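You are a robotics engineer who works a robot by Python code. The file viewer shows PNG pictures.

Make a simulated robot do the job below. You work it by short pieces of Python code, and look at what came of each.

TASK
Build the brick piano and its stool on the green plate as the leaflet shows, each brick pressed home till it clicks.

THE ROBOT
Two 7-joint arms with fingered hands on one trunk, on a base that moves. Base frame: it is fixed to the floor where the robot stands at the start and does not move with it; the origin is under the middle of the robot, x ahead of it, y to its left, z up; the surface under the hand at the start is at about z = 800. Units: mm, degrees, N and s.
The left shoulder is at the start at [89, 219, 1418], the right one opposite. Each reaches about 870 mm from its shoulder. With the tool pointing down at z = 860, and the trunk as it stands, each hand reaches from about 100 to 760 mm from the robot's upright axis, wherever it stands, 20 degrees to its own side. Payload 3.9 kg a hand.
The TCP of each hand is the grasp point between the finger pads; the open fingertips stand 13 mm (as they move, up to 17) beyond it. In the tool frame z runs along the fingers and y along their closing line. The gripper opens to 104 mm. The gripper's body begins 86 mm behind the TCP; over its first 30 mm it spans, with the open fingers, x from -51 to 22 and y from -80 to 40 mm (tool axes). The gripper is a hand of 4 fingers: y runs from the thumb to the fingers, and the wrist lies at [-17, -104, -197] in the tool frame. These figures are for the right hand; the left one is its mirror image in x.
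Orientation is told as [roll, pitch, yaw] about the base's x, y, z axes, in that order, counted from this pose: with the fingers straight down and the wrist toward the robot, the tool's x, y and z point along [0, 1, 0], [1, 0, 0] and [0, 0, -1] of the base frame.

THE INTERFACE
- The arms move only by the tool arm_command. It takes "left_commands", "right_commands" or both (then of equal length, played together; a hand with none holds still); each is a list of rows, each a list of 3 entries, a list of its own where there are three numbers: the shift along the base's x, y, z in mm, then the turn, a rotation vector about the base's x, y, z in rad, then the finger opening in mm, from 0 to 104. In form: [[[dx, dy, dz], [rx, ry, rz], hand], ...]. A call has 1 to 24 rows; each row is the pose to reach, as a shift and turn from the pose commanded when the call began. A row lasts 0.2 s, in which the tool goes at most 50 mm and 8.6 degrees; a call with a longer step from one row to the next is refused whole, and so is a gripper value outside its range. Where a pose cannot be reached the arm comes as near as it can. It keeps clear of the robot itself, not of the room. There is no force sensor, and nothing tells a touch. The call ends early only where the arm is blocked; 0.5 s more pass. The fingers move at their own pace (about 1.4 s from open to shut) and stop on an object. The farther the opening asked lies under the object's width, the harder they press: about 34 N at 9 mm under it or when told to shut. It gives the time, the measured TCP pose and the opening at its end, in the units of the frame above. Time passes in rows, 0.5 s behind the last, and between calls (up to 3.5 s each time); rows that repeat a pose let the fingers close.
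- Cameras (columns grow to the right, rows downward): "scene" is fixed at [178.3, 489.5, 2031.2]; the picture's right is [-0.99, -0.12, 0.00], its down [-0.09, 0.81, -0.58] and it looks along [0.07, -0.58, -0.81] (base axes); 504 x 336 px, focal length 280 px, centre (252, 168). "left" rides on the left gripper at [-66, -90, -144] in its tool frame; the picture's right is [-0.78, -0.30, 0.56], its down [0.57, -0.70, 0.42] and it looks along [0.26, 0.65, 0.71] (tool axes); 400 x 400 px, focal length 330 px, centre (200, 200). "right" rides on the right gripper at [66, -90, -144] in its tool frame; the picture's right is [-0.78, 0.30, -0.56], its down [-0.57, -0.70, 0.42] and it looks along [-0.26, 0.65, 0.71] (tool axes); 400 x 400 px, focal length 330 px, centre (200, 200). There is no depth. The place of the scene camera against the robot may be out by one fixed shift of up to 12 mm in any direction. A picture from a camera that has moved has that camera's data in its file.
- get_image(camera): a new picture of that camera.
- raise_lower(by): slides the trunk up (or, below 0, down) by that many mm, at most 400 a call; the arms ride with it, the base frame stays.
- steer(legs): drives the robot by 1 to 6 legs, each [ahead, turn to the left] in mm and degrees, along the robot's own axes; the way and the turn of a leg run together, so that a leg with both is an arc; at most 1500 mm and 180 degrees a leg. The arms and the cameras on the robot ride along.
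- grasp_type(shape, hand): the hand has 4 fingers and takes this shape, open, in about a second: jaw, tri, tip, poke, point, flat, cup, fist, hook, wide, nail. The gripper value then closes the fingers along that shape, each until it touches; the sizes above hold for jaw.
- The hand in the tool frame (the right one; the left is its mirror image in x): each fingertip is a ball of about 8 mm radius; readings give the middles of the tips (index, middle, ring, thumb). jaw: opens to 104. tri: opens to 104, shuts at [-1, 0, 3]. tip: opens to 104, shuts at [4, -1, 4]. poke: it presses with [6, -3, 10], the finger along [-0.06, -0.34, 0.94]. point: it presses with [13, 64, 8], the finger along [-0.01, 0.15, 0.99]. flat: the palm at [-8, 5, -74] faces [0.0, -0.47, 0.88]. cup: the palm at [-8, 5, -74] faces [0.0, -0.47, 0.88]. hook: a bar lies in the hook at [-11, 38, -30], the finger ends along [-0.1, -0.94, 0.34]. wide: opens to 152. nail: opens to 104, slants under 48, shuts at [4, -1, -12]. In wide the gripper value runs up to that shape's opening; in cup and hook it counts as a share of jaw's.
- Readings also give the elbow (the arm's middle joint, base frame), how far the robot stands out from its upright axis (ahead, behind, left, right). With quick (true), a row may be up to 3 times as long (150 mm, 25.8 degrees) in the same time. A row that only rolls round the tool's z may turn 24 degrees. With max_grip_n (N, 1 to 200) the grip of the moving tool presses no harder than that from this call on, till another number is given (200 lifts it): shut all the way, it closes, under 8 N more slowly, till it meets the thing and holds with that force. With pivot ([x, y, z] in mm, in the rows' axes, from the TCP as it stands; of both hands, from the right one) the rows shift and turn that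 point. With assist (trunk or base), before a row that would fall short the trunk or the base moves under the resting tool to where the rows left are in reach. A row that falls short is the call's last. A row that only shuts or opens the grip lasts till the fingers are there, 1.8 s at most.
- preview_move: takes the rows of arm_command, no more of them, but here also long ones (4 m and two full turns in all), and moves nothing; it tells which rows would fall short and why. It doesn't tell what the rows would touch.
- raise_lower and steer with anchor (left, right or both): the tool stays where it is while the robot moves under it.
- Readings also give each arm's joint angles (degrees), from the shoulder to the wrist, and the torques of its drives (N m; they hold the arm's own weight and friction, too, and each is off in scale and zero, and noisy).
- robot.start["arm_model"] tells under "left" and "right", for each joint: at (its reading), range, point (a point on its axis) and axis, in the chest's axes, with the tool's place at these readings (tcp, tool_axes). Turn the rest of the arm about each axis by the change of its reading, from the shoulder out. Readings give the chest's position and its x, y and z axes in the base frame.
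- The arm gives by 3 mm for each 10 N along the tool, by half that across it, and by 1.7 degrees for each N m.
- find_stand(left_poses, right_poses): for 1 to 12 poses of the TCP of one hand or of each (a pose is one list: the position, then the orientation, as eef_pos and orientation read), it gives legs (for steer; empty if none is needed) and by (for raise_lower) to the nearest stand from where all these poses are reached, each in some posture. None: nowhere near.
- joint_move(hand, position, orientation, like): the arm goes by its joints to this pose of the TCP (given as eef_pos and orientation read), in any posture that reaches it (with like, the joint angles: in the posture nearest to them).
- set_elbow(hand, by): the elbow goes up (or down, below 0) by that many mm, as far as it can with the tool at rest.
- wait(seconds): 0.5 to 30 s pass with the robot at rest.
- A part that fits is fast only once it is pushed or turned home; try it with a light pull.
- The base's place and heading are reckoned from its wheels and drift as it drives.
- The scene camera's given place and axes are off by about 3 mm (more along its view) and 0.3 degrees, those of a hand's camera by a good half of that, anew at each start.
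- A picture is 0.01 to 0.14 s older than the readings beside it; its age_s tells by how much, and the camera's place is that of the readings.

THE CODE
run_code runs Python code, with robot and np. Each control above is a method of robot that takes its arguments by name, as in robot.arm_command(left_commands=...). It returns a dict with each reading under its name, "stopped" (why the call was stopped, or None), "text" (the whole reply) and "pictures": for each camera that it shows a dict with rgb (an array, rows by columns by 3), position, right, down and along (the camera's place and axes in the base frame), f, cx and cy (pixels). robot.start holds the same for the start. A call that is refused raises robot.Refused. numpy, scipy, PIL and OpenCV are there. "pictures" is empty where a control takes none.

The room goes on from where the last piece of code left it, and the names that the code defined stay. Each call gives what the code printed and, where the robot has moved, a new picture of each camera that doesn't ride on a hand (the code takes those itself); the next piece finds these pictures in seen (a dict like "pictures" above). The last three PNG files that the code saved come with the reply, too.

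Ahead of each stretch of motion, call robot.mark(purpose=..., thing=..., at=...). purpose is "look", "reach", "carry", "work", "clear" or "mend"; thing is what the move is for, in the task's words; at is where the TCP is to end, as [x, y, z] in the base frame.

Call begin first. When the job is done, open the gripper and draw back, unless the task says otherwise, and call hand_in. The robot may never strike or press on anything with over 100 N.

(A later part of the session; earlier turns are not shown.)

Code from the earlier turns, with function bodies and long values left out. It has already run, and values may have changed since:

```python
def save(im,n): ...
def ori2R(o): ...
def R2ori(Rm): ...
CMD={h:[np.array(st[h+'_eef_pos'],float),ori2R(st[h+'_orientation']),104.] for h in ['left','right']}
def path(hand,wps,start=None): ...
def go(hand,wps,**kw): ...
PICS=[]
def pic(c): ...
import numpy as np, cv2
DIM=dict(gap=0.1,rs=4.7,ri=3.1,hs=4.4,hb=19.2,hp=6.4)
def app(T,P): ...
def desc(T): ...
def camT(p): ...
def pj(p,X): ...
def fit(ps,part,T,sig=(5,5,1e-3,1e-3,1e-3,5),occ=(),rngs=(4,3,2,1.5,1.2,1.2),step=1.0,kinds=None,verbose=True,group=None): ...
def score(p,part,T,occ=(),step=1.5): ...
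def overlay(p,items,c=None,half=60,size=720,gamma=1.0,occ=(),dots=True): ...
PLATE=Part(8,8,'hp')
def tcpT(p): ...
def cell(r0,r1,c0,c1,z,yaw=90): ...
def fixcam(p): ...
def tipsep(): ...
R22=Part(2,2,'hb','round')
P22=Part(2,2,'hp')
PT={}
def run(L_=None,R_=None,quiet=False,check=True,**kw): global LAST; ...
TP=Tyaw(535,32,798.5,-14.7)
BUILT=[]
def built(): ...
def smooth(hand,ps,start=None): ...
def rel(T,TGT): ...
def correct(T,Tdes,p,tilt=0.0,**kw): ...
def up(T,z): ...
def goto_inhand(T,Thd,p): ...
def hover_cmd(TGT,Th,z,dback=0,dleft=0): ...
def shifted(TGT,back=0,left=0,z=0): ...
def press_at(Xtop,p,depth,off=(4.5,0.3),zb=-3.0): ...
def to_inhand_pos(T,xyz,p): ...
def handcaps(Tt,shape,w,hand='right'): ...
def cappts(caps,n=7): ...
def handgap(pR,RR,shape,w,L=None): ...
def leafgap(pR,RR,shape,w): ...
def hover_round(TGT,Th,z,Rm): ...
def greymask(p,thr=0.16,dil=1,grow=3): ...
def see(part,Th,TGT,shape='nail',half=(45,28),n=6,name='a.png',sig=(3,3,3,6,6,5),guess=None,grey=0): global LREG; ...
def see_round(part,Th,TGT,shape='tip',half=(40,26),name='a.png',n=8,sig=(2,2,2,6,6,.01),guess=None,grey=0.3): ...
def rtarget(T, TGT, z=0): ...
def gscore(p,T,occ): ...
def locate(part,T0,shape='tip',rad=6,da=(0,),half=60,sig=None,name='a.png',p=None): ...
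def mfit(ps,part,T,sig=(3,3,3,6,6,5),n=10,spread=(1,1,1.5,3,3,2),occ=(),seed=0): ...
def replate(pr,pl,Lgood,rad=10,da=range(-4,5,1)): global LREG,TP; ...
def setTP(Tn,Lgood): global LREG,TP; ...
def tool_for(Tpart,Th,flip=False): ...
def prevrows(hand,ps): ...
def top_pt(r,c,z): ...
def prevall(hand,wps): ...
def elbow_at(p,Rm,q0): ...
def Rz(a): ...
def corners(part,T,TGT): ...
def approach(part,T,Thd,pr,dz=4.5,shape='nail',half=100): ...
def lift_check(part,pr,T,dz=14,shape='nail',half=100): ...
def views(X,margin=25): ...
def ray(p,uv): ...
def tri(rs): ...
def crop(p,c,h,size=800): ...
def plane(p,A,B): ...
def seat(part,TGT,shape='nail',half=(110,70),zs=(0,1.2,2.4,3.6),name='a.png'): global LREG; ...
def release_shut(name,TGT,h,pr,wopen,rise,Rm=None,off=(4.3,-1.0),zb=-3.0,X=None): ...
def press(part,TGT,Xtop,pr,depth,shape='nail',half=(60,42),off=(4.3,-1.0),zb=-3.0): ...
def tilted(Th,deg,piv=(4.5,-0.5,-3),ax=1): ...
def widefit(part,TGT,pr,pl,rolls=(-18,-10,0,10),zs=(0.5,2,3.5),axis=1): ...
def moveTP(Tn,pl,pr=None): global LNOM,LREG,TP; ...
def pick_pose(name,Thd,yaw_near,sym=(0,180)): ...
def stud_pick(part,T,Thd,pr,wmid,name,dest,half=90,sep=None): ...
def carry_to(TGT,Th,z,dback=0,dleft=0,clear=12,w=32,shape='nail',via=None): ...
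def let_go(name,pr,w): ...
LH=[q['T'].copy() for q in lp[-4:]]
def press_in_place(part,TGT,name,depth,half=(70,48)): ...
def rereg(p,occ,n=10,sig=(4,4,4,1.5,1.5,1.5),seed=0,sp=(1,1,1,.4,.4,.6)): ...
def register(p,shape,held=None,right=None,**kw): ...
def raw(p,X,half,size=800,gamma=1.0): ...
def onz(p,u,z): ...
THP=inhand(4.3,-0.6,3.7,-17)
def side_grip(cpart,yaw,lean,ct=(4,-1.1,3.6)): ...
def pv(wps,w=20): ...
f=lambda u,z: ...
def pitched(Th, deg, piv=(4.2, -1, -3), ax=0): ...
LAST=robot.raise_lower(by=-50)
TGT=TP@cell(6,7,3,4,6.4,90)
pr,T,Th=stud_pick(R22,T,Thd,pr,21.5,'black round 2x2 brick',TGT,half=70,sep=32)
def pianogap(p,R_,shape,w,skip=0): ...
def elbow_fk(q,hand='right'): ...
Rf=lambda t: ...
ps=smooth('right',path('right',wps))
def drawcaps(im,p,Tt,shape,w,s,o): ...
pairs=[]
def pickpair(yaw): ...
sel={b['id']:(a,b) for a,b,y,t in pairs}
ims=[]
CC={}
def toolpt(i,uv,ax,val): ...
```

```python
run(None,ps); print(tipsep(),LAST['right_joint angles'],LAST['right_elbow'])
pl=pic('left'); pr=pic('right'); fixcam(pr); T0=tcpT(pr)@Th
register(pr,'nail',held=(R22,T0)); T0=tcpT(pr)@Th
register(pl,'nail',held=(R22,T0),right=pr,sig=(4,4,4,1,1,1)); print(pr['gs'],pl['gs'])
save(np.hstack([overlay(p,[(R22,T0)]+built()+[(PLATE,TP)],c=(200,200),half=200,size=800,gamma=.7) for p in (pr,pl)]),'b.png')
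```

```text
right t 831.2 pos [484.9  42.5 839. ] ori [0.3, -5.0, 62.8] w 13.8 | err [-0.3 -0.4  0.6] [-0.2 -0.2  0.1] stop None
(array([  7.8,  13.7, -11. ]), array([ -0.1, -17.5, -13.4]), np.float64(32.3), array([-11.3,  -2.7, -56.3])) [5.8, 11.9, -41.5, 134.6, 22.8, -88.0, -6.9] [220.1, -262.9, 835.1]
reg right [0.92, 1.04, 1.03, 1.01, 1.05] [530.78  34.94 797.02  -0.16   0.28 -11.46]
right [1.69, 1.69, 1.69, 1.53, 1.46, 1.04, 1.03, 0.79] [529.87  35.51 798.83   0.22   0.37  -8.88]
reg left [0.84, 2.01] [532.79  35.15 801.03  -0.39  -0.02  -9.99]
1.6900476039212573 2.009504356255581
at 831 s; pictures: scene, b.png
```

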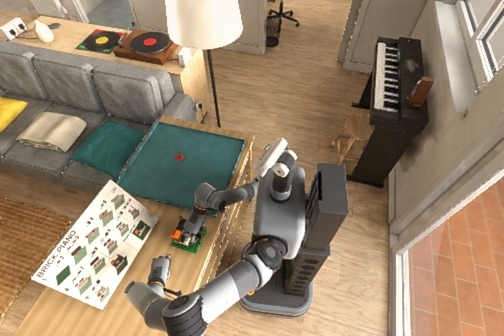

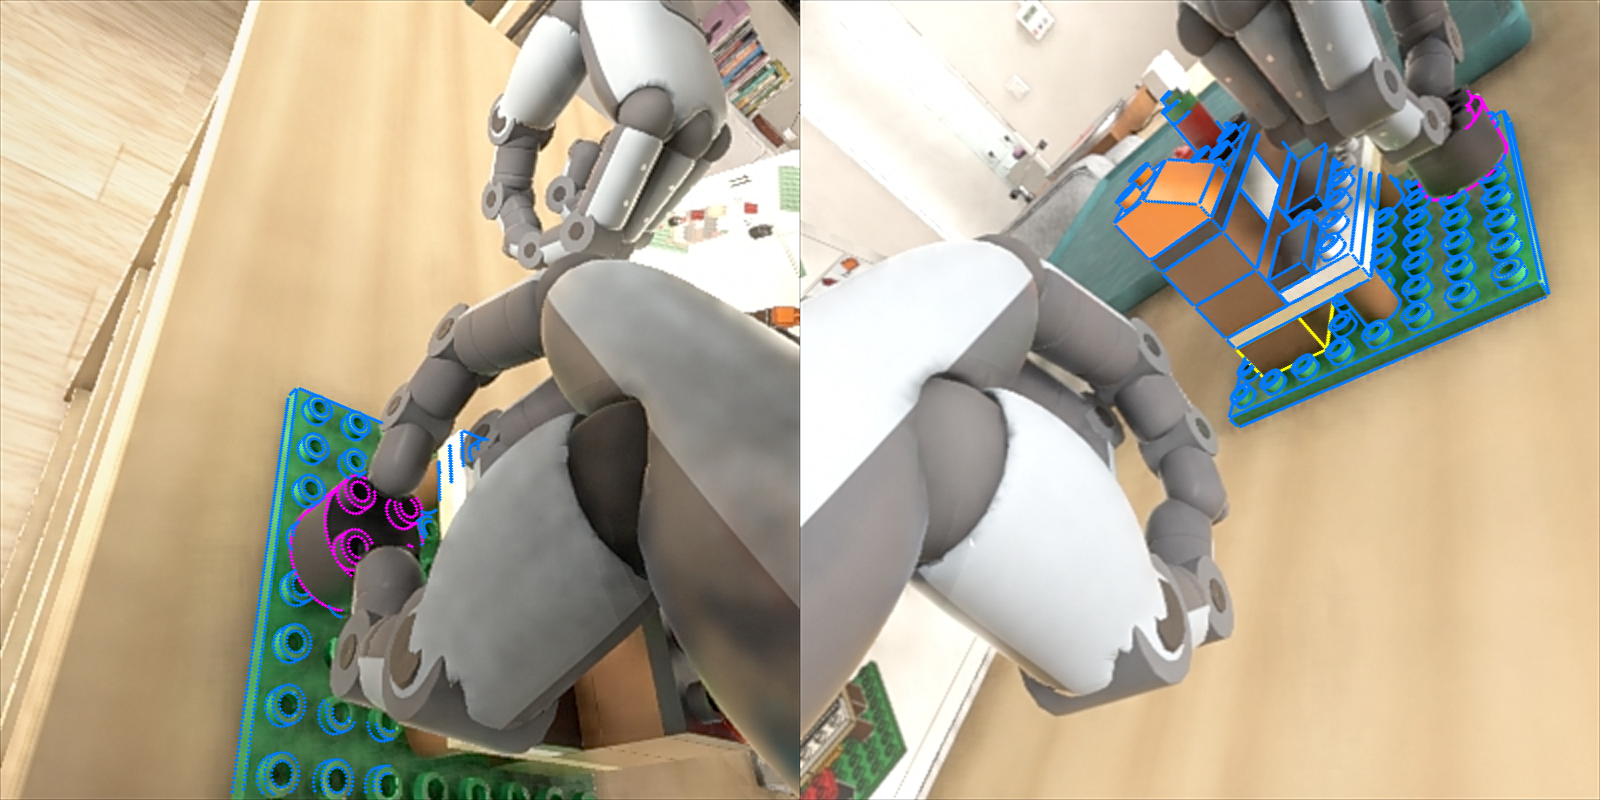

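```python
pr,pl,T,Th=see(R22,Th,TGT,half=(65,45),n=8); print(pr['gs'],pl['gs'])
```

```text
score 0.87 fit [478.97  43.35 820.43   0.06  -2.18  79.97] sd [0.2  0.22 0.15 0.58 0.58 0.78] n 518 inl 0.64
in hand [   4.02   -2.44   17.1  -178.48   -2.82   73.33] cmd-act [2.2 0.6 0.7]
off target: back -3.08 left -0.73 up 15.53 | rot about back 2.2 left 0.1 up -0.0
1.693580563283911 2.0399511545091347
at 835 s; pictures: a.png
```

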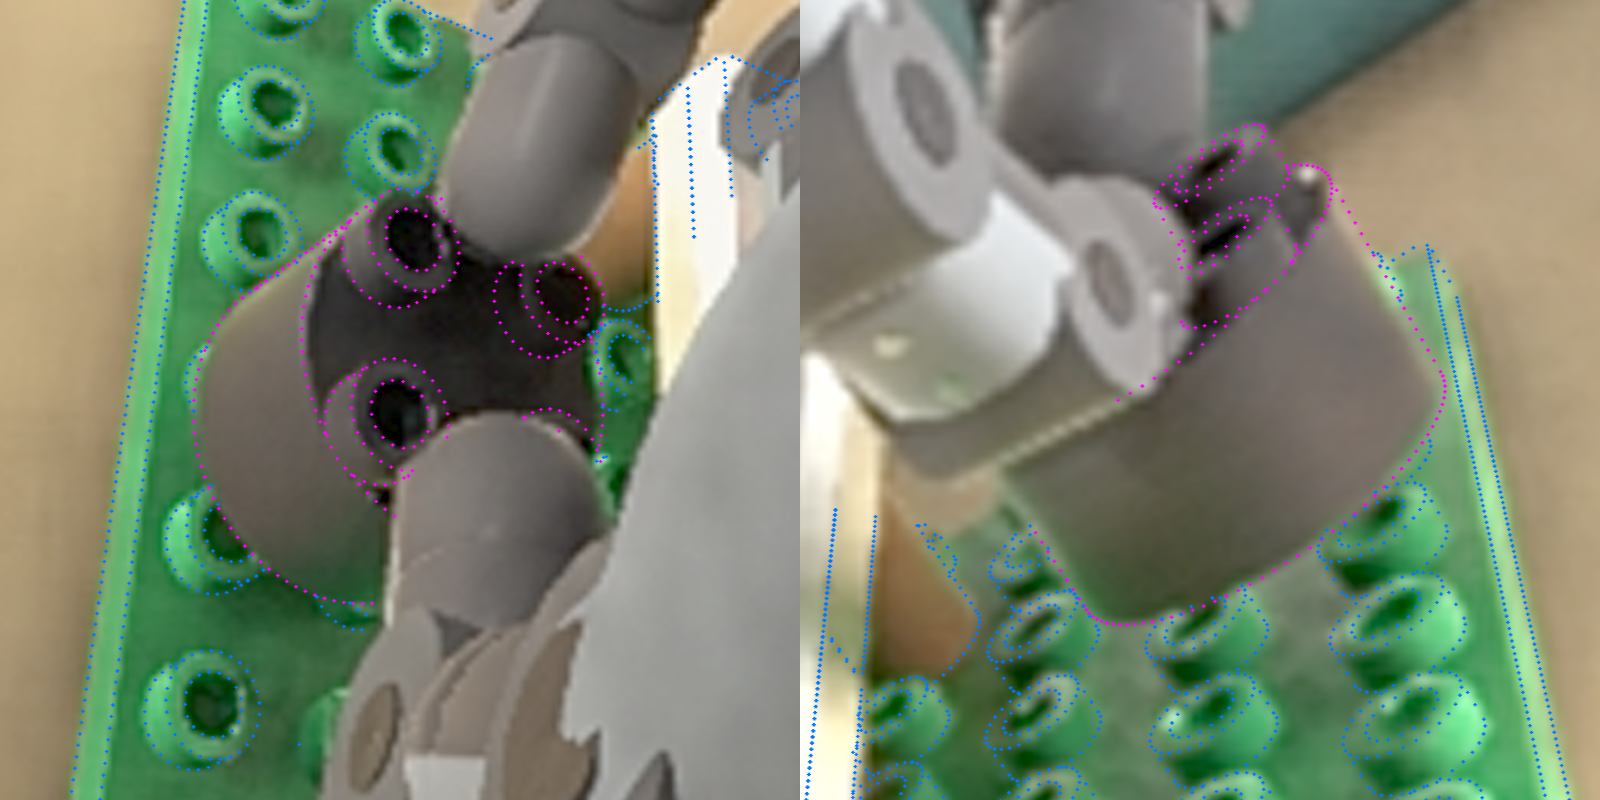

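```python
cand=[q for q in PICS if q['cam']=='right' and 345<=q['id']<=353]
print([(q['id'],camT(q)[:3,3].round()) for q in cand])
o=np.array([696,-37,801.]); a_=np.array([821,-66,1078.])-o; a_/=np.linalg.norm(a_); b_=np.array([738,133,801.])-o; b_/=np.linalg.norm(b_)
def leafview(q,s0,s1,t0,t1,k=8):
    tt,ss=np.meshgrid(np.linspace(t1,t0,int((t1-t0)*k)),np.linspace(s1,s0,int((s1-s0)*k)))
    X=o+ss[...,None]*a_+tt[...,None]*b_; C=camT(q); Y=(X-C[:3,3])@C[:3,:3]
    u=(200+330*Y[...,0]/Y[...,2]-.5).astype(np.float32); v=(200+330*Y[...,1]/Y[...,2]-.5).astype(np.float32)
    return cv2.remap(q['rgb'],u,v,cv2.INTER_CUBIC)
ims=[leafview(q,0,100,0,120,6.5) for q in cand[-4:]]
save(np.vstack([np.hstack(ims[:2]),np.hstack(ims[2:4])]),'a.png')
```

```text
[(346, array([ 455.,    1., 1037.])), (348, array([ 437.,  -91., 1075.])), (350, array([ 383., -319.,  970.])), (351, array([ 383., -316.,  955.])), (352, array([ 384., -318.,  953.])), (353, array([ 382., -318.,  965.]))]
at 835 s; pictures: a.png
```

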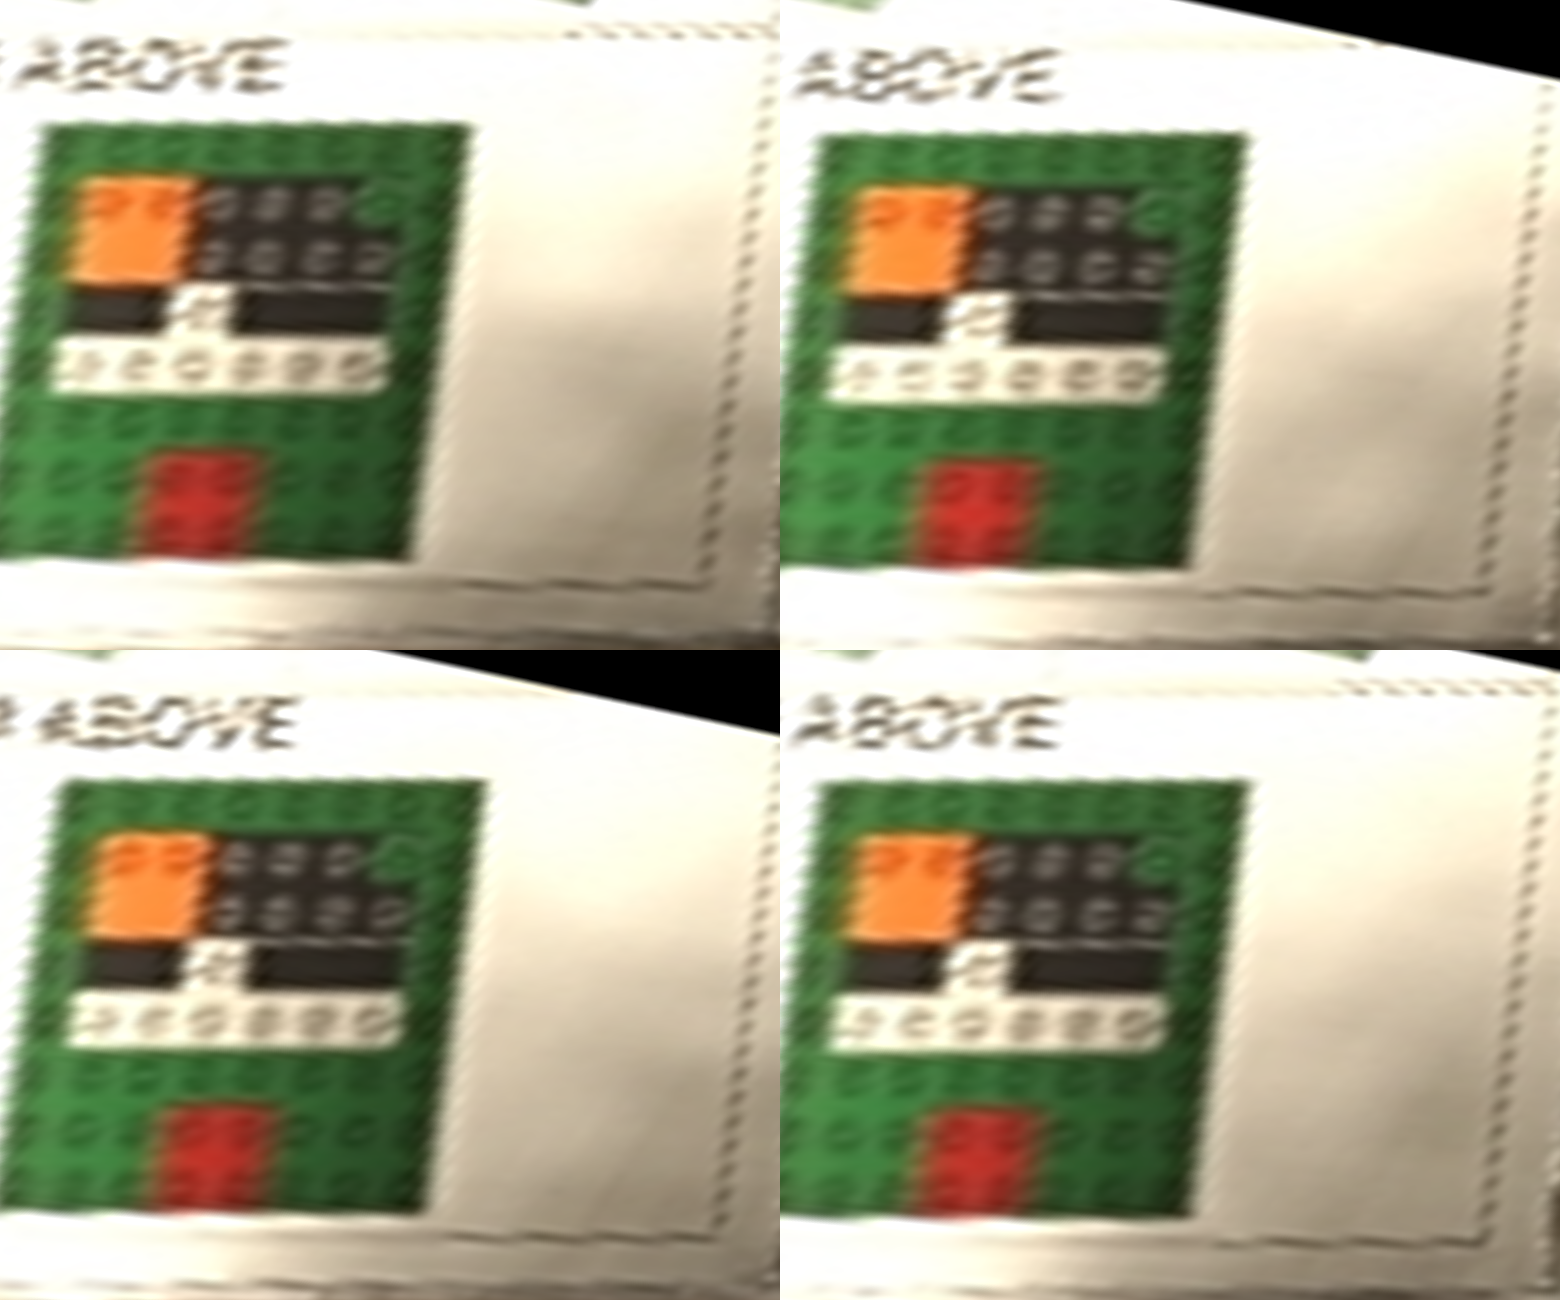

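```python
go('right',[correct(T,shifted(TGT,-0.2,0,5.8),pr,tilt=0.8,n=2)])
pr,pl,T,Th=see(R22,Th,TGT,half=(65,45),n=8); print(pr['gs'],pl['gs'],LAST['right_elbow'])
```

```text
right t 838.3 pos [488.9  44.  829.4] ori [-0.1, -3.6, 62.8] w 13.8 | err [0.7 0.3 0.7] [ 0.1 -0.2  0. ] stop None
score 0.84 fit [483.14  44.59 811.18  -0.35  -1.01  80.27] sd [0.19 0.28 0.18 0.69 0.6  0.83] n 507 inl 0.71
in hand [   3.47   -1.61   18.01 -178.75   -2.37   72.93] cmd-act [ 1.9  0.2 -0.6]
off target: back 0.81 left 1.21 up 6.28 | rot about back 1.0 left -0.3 up 0.3
1.6971959673187351 1.99012613492933 [224.6, -261.1, 838.2]
at 840 s; pictures: scene, a.png
```

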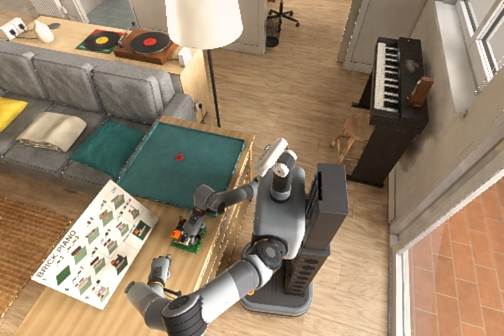

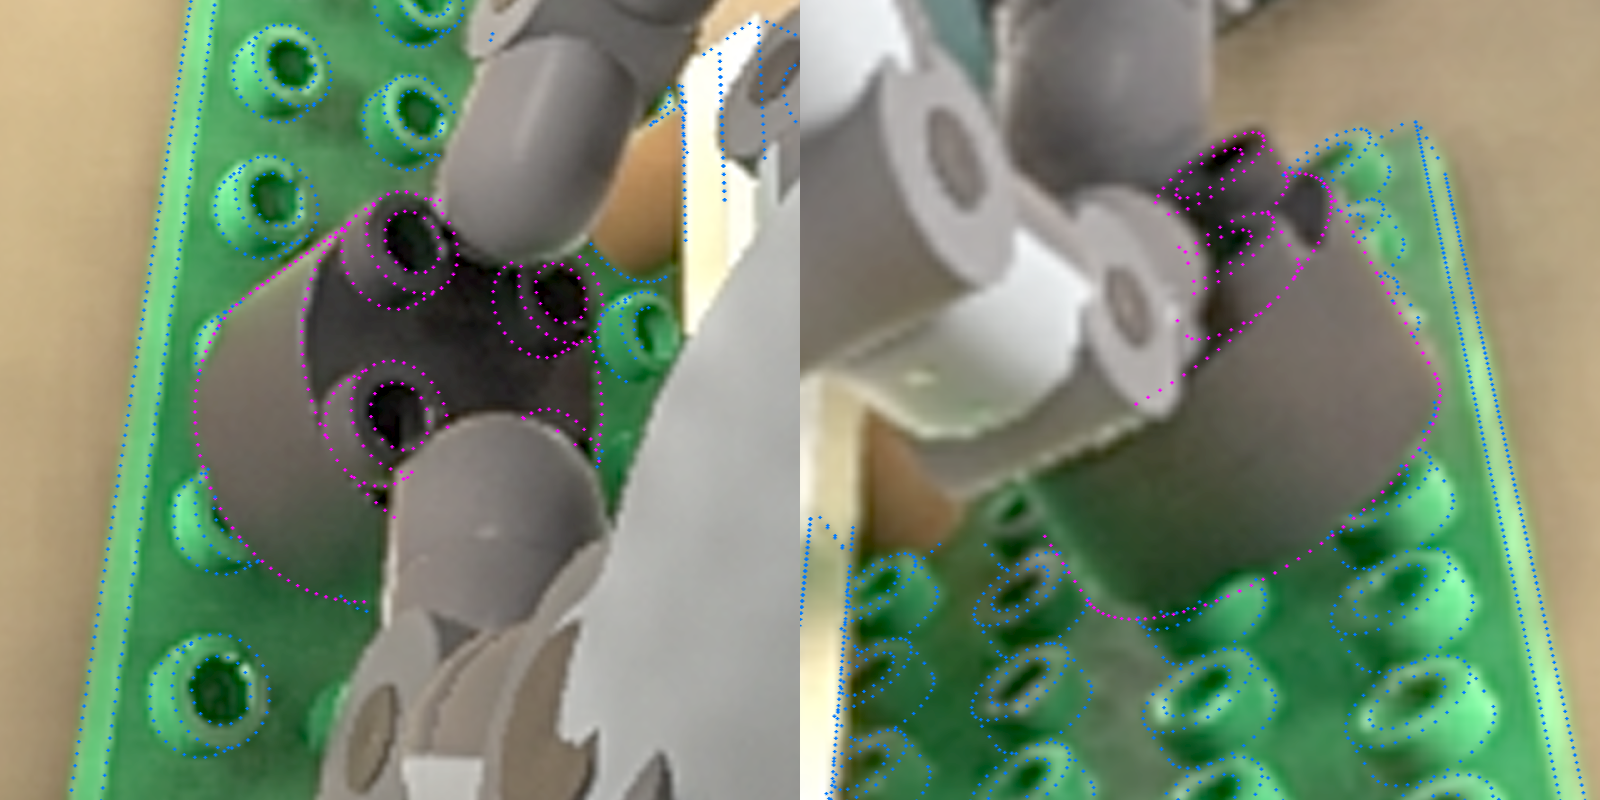

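```python
g0=DIM['gap']
for g in (0.2,0.45,0.7,0.95):
    DIM['gap']=g
    X=fit([pr,pl],R22,T,sig=(3,3,3,4,4,4),rngs=(2,1.5,1.2,1.2),occ=built(),verbose=False)
    print(g,[round(float(score(p,R22,X,built(),1.0)),3) for p in (pr,pl)],desc(np.linalg.inv(tcpT(pr))@X),end=' '); rel(X,TGT)
DIM['gap']=g0
```

```text
0.2 [0.432, 0.47] [   3.47   -1.61   17.99 -178.8    -2.34   72.98] off target: back 0.82 left 1.22 up 6.30 | rot about back 1.0 left -0.4 up 0.2
0.45 [0.459, 0.435] [   3.85   -1.72   17.96 -178.23   -2.24   73.02] off target: back 0.42 left 1.22 up 6.32 | rot about back 1.1 left 0.2 up 0.2
0.7 [0.441, 0.476] [   4.01   -2.08   17.85 -178.1    -2.79   73.3 ] off target: back 0.16 left 0.91 up 6.40 | rot about back 0.6 left 0.3 up -0.1
0.95 [0.408, 0.498] [   4.21   -2.15   17.89 -177.87   -2.79   73.33] off target: back -0.05 left 0.91 up 6.36 | rot about back 0.6 left 0.5 up -0.1
at 840 s; pictures: none, as the robot has not moved
```

```python
p0=CMD['right'][0].copy()
go('right',[dict(p=p0+TP[:3,:3]@[-0.2,-0.85,-1.2]),dict(p=p0+TP[:3,:3]@[-0.2,-0.85,-3.9])])
def see_r22(Th,guess=None):
    pr,pl,T,Th=see(R22,Th,TGT,half=(65,45),n=6,guess=guess)
    DIM['gap']=0.6
    T=fit([pr,pl],R22,T,sig=(3,3,3,4,4,4),rngs=(2,1.5,1.2,1.2),occ=built(),verbose=False); DIM['gap']=g0
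    rel(T,TGT); return pr,pl,T,np.linalg.inv(tcpT(pr))@T
pr,pl,T,Th=see_r22(Th)
```

```text
right t 843.1 pos [489.3  42.6 826.8] ori [-0.1, -3.6, 62.8] w 14.2 | err [ 1.4 -0.3  2. ] [ 0.1 -0.2  0. ] stop None
score 0.84 fit [481.49  43.77 808.53   2.67  -1.02  81.22] sd [0.2  0.27 0.16 0.71 0.58 0.88] n 505 inl 0.63
in hand [   4.88   -2.5    17.18 -175.74   -2.28   72.08] cmd-act [ 1.5 -0.  -1.1]
off target: back -0.67 left 0.12 up 3.63 | rot about back 1.0 left 2.7 up 1.2
off target: back -0.80 left 0.47 up 3.45 | rot about back 1.5 left 2.7 up 0.5
at 845 s; pictures: scene, a.png
```

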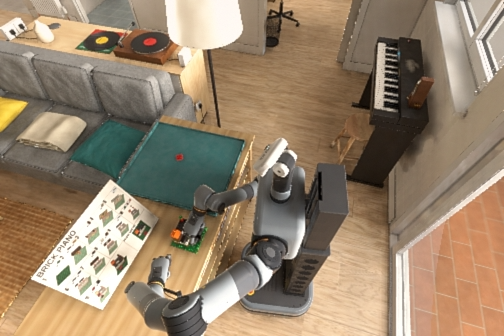

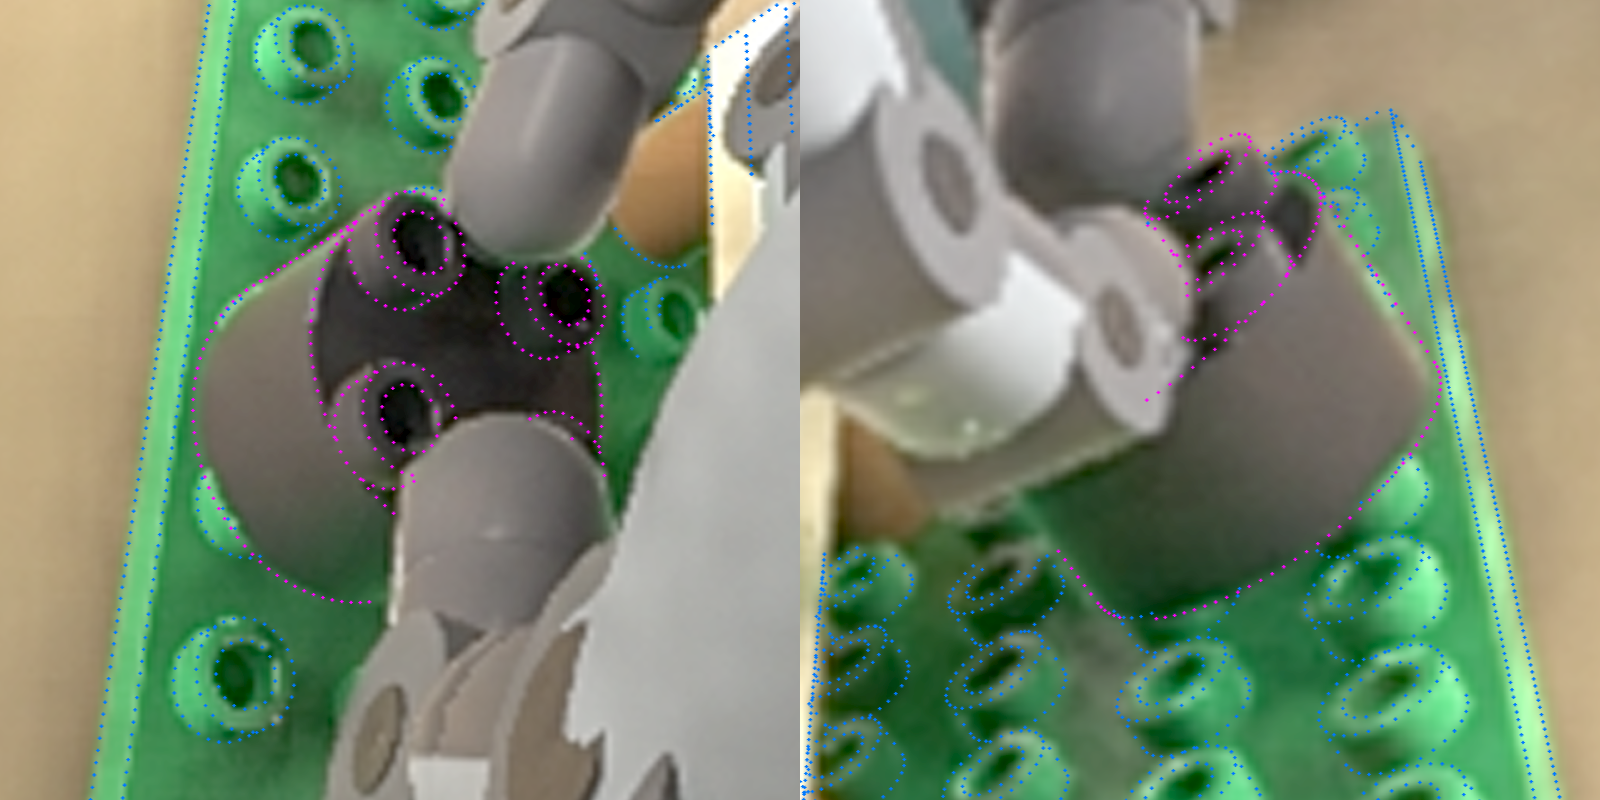

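```python
go('right',[dict(p=CMD['right'][0]+TP[:3,:3]@[0.7,-0.3,0.3])])
pr,pl,T,Th=see_r22(Th)
```

```text
right t 847.7 pos [489.1  42.4 826.8] ori [-0.1, -3.6, 62.8] w 14.3 | err [ 0.6 -0.   1.7] [ 0.1 -0.2  0. ] stop None
score 0.86 fit [481.42  43.58 808.47   2.62  -0.99  79.41] sd [0.2  0.27 0.16 0.69 0.56 0.85] n 505 inl 0.65
in hand [   4.92   -2.6    17.11 -175.88   -2.45   73.95] cmd-act [ 2.2 -0.3 -0.7]
off target: back -0.71 left -0.08 up 3.57 | rot about back 1.0 left 2.6 up -0.6
off target: back -0.81 left 0.37 up 3.51 | rot about back 1.8 left 2.6 up 0.0
at 850 s; pictures: scene, a.png
```

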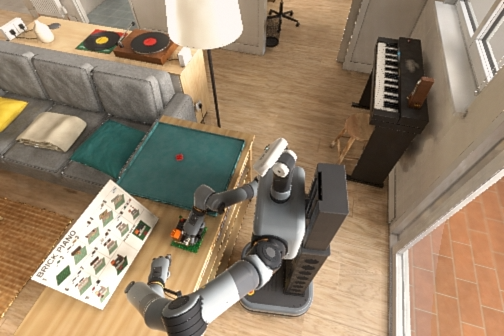

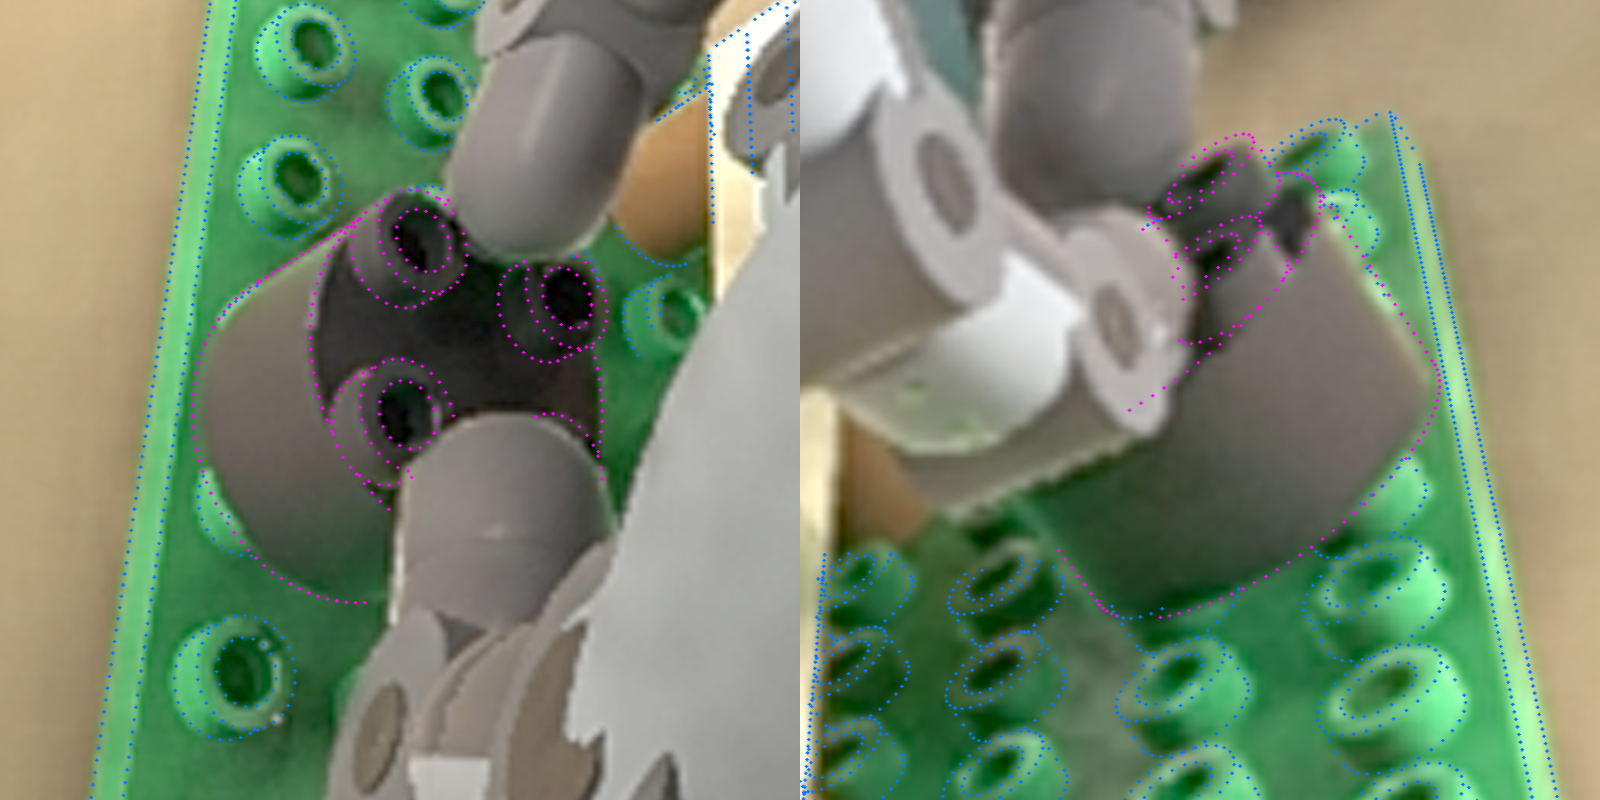

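```python
pc=CMD['right'][0]+TP[:3,:3]@[-0.5,0,-6]
robot.mark(purpose='work',thing='black round 2x2 brick',at=list(pc+[0,0,-8]))
go('right',[dict(p=pc,v=3)])
pr,pl,T,Th=see_r22(Th); print(tipsep())
```

```text
right t 851.0 pos [487.9  42.4 824. ] ori [-0.4, -3.4, 62.9] w 16.0 | err [-0.1 -0.1  4.9] [-0.2 -0.4  0.1] stop None
score 0.84 fit [481.63  43.87 807.27  -1.01  -0.44  79.38] sd [0.2  0.25 0.17 0.64 0.6  0.75] n 523 inl 0.61
in hand [   3.66   -2.17   16.07 -179.33   -2.69   73.87] cmd-act [ 2.8 -0.9 -4.4]
off target: back -0.55 left 0.25 up 2.37 | rot about back 0.4 left -1.0 up -0.6
off target: back -0.80 left 0.36 up 2.36 | rot about back 0.5 left -0.6 up -0.3
(array([  7.7,  14.2, -11.6]), array([  0. , -18.6, -14.2]), np.float64(33.8), array([-11.3,  -2.7, -56.3]))
at 853 s; pictures: scene, a.png
```

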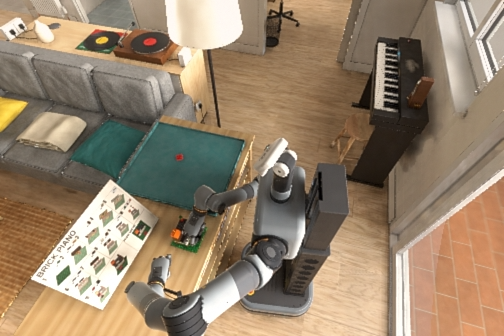

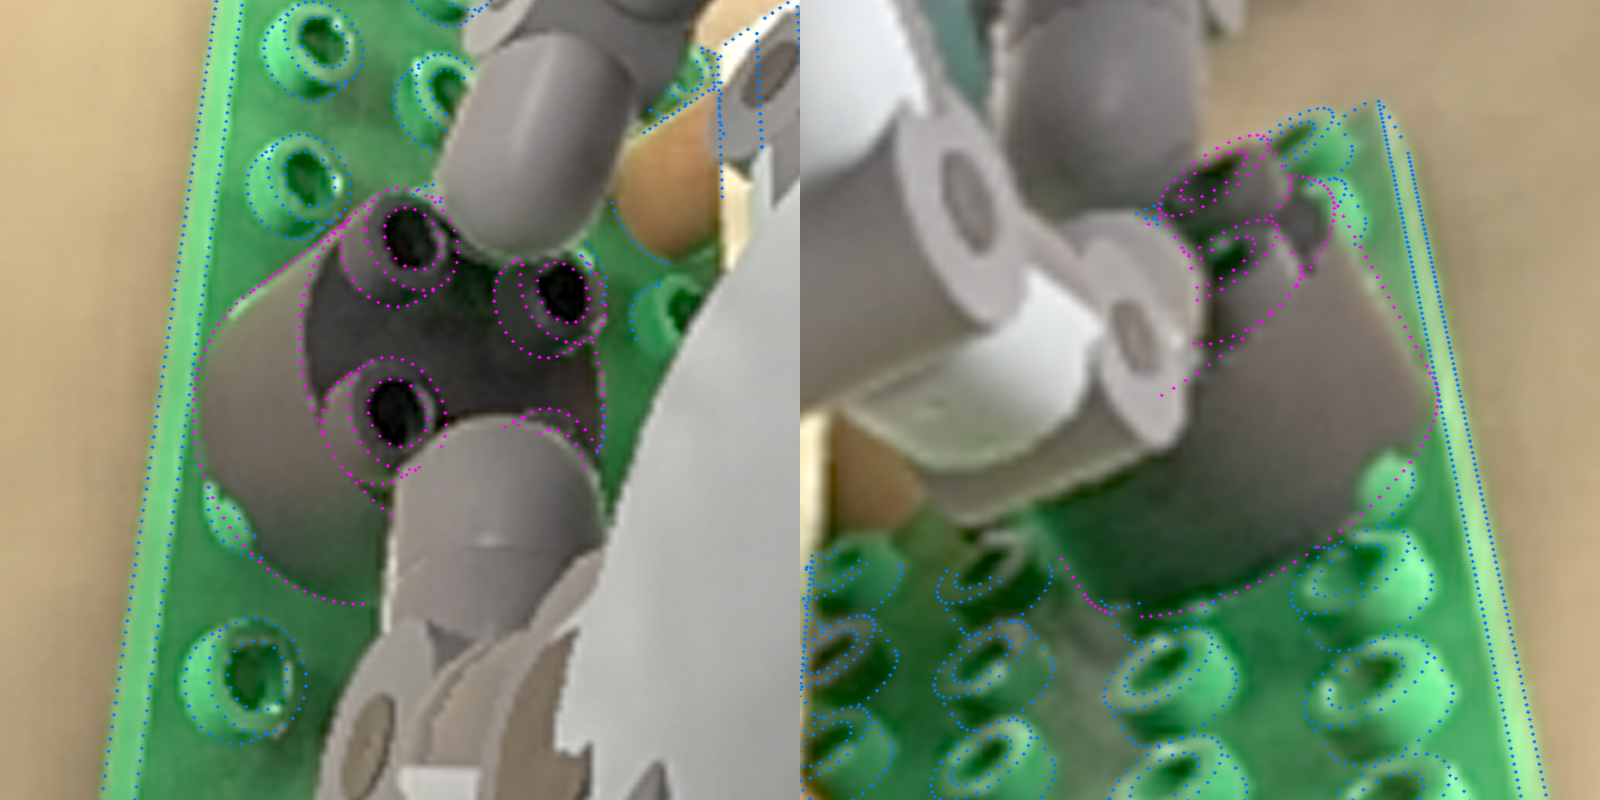

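```python
pr,pl,T=press_in_place(R22,TGT,'black round 2x2 brick',10.5,half=(65,45))
X=app(TGT,[0,0,6])
save(np.hstack([raw(pr,X,55,gamma=.7),raw(pl,X,42,gamma=.7)]),'b.png')
```

```text
right t 854.1 pos [489.1  42.9 822. ] ori [-0.4, -3.7, 62.9] w 18.0 | err [ 1.1  0.4 13.4] [ 0.  -0.5  0.1] stop None
reg right [1.31, 1.09, 0.99, 1.27, 1.45] [532.93  34.7  796.2   -0.08   0.53 -10.53]
right [1.68, 1.67, 1.67, 1.67, 1.67, 1.67, 1.5, 0.9] [528.49  35.62 799.92   0.56   0.36  -9.66]
score 1.01 reg 1.68 1.97 tool [485.44  42.97 820.51 176.51   1.35 152.96] cmd-act [  2.6  -0.4 -11.9]
off target: back -0.42 left 0.23 up 0.36 | rot about back 0.2 left -0.1 up 0.1
(array([  7.7,  14.2, -11.6]), array([  0. , -18.6, -14.2]), np.float64(33.8), array([-11.3,  -2.7, -56.3])) [([-64.0, 16.0], 0.38), ([-32.0, 16.0], 0.44), ([-64.0, -16.0], 0.29), ([-32.0, -16.0], 0.34)]
at 854 s; pictures: scene, a.png, b.png
```

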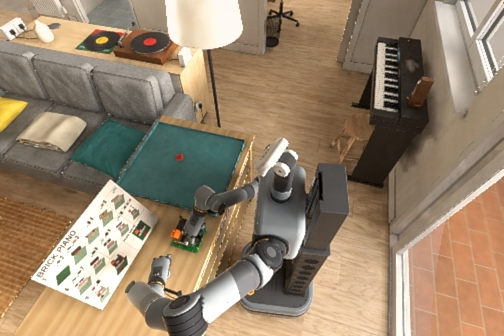

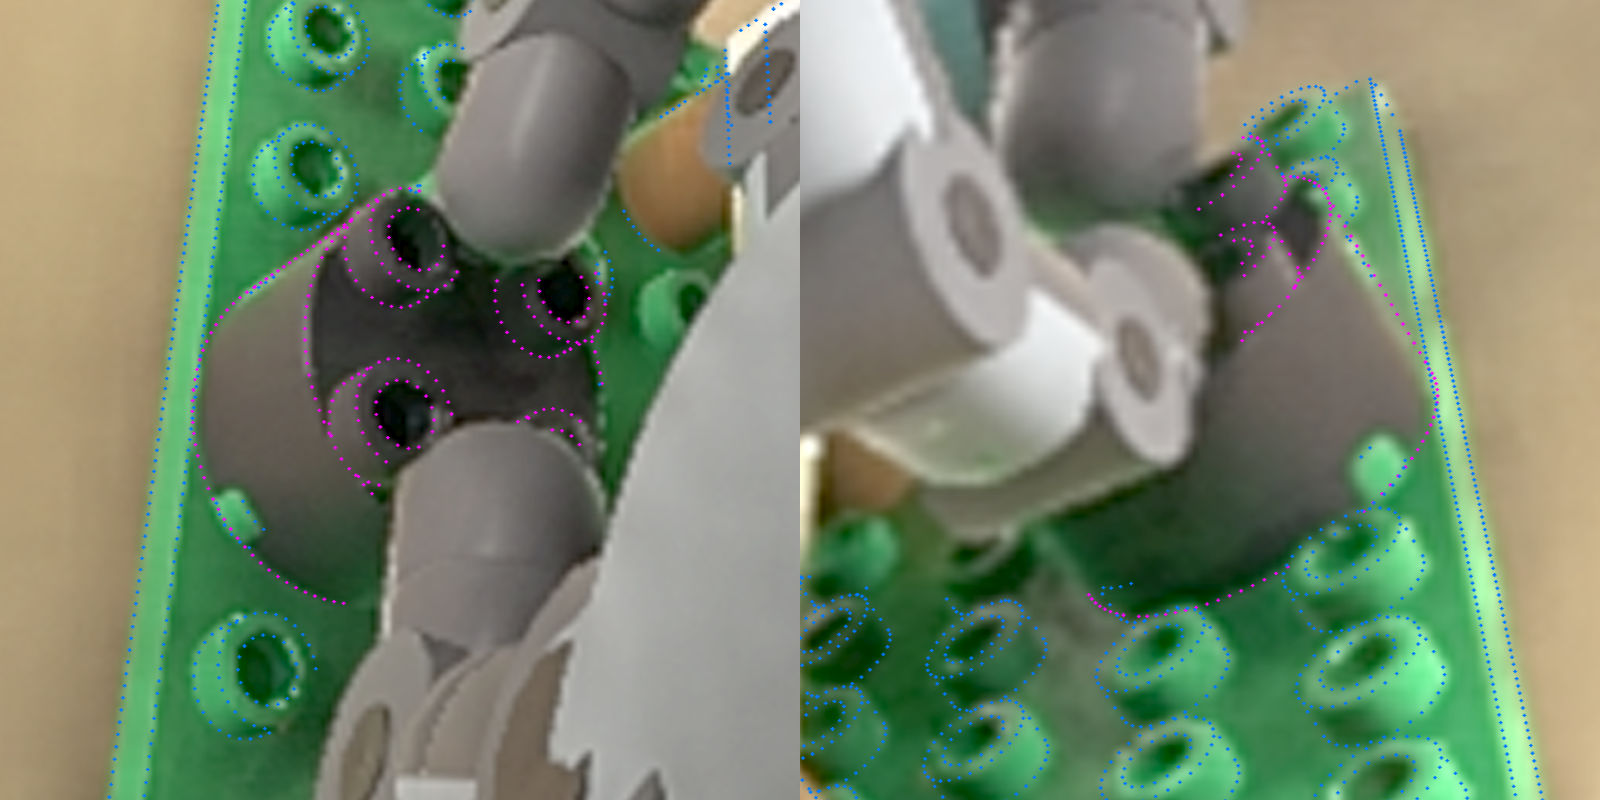

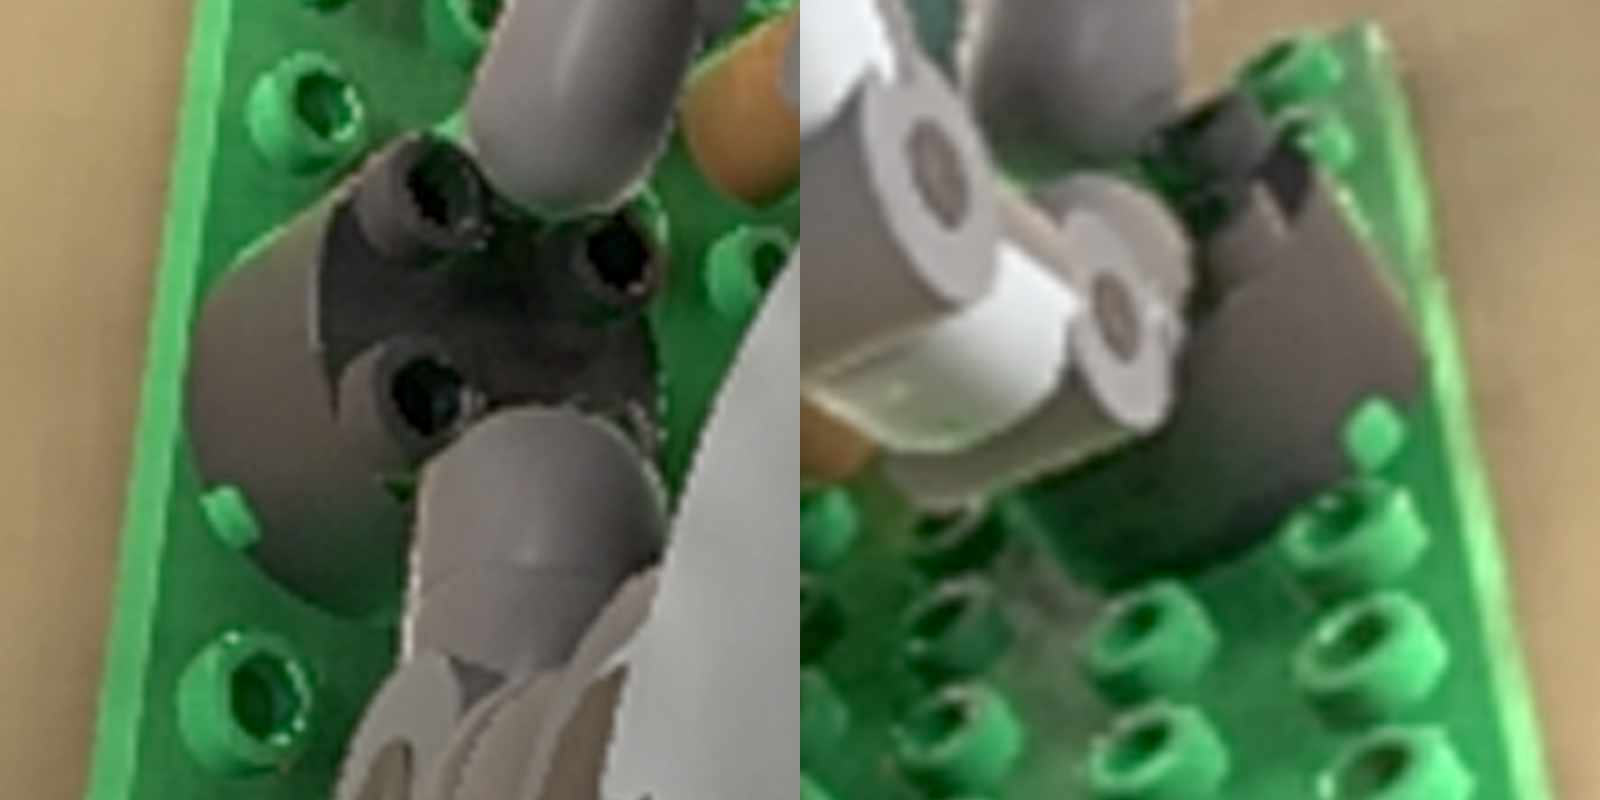

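```python
BUILT.append((R22,cell(6,7,3,4,6.4,90)))
pg,Rg=pick_pose('r22',THP,10,sym=(0,90,180,270)); print(pg,R2ori(Rg))
let_go('black round 2x2 brick',pr,23)
p1=CMD['right'][0].copy()
go('right',[dict(p=p1+[-1,0,12],v=6)])
LAST=robot.raise_lower(by=50); print(LAST['stopped'],LAST['chest position'],LAST['left_eef_pos'],LAST['right_eef_pos'])
for h in ('left','right'): CMD[h][0]=CMD[h][0]+[0,0,50]
LH.clear()
robot.mark(purpose='reach',thing='red 2x2 plate',at=list(pg))
p1=CMD['right'][0].copy()
wps=[dict(p=p1+[-2,-50,6],v=30),dict(p=[520,-170,892],R=ori2R([0,-2,48]),w=25),dict(p=pg+[-28,34,44],R=Rg),dict(p=pg+[0,0,22],v=28)]
ps=smooth('right',path('right',wps)); print(len(ps),[pianogap(p,R_,'nail',25) for p,R_,_ in ps[:8]])
assert min(pianogap(p,R_,'nail',25) for p,R_,_ in ps)>10
run(None,ps); print(LAST['right_joint angles'],LAST['right_elbow'])
pr,T=locate(P22,PT['r22'][1],shape='nail',rad=7,da=(-4,-2,0,2,4),half=70)
```

```text
[ 698.61445994 -407.50717004  809.70000473] [0.00000088 0.00002172 4.69204367]
right t 855.7 pos [488.2  41.8 822.7] ori [-0.1, -3.3, 63.0] w 22.6 | err [ 0.2 -0.7  1. ] [-0.2 -0.1  0.2] stop None
right t 856.9 pos [485.8  41.5 835.1] ori [-0.1, -3.3, 63.0] w 22.1 | err [-1.2 -1.   1.4] [-0.2 -0.1  0.2] stop None
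None [99.0, 0.5, 1169.4] [578.4, 182.8, 890.4] [486.9, 42.2, 885.0]
16 [np.float64(36.0), np.float64(30.0), np.float64(31.5), np.float64(28.4), np.float64(57.1), np.float64(92.9), np.float64(125.9), np.float64(161.9)]
right t 861.8 pos [ 699.5 -408.5  834.1] ori [0.2, 0.2, 4.8] w 24.3 | err [ 0.9 -1.   2.4] [0.2 0.2 0.1] stop None
[14.7, 25.9, 9.2, 95.1, 29.1, -76.0, -6.3] [275.3, -350.7, 928.1]
fit [ 694.36 -403.68  806.33    0.     -0.    109.87] sd [0.42 0.24 0.78 0.01 0.01 0.48] n 364 inl 0.80
score 0.54 in hand [  3.94  -4.02  25.91 179.85  -0.34 -15.33] (array([  9.1,  19.3, -11.6]), array([  0.3, -20.7, -13.2]), np.float64(41.0), array([-11.1,  -4. , -46.3]))
at 862 s; pictures: scene, a.png
```

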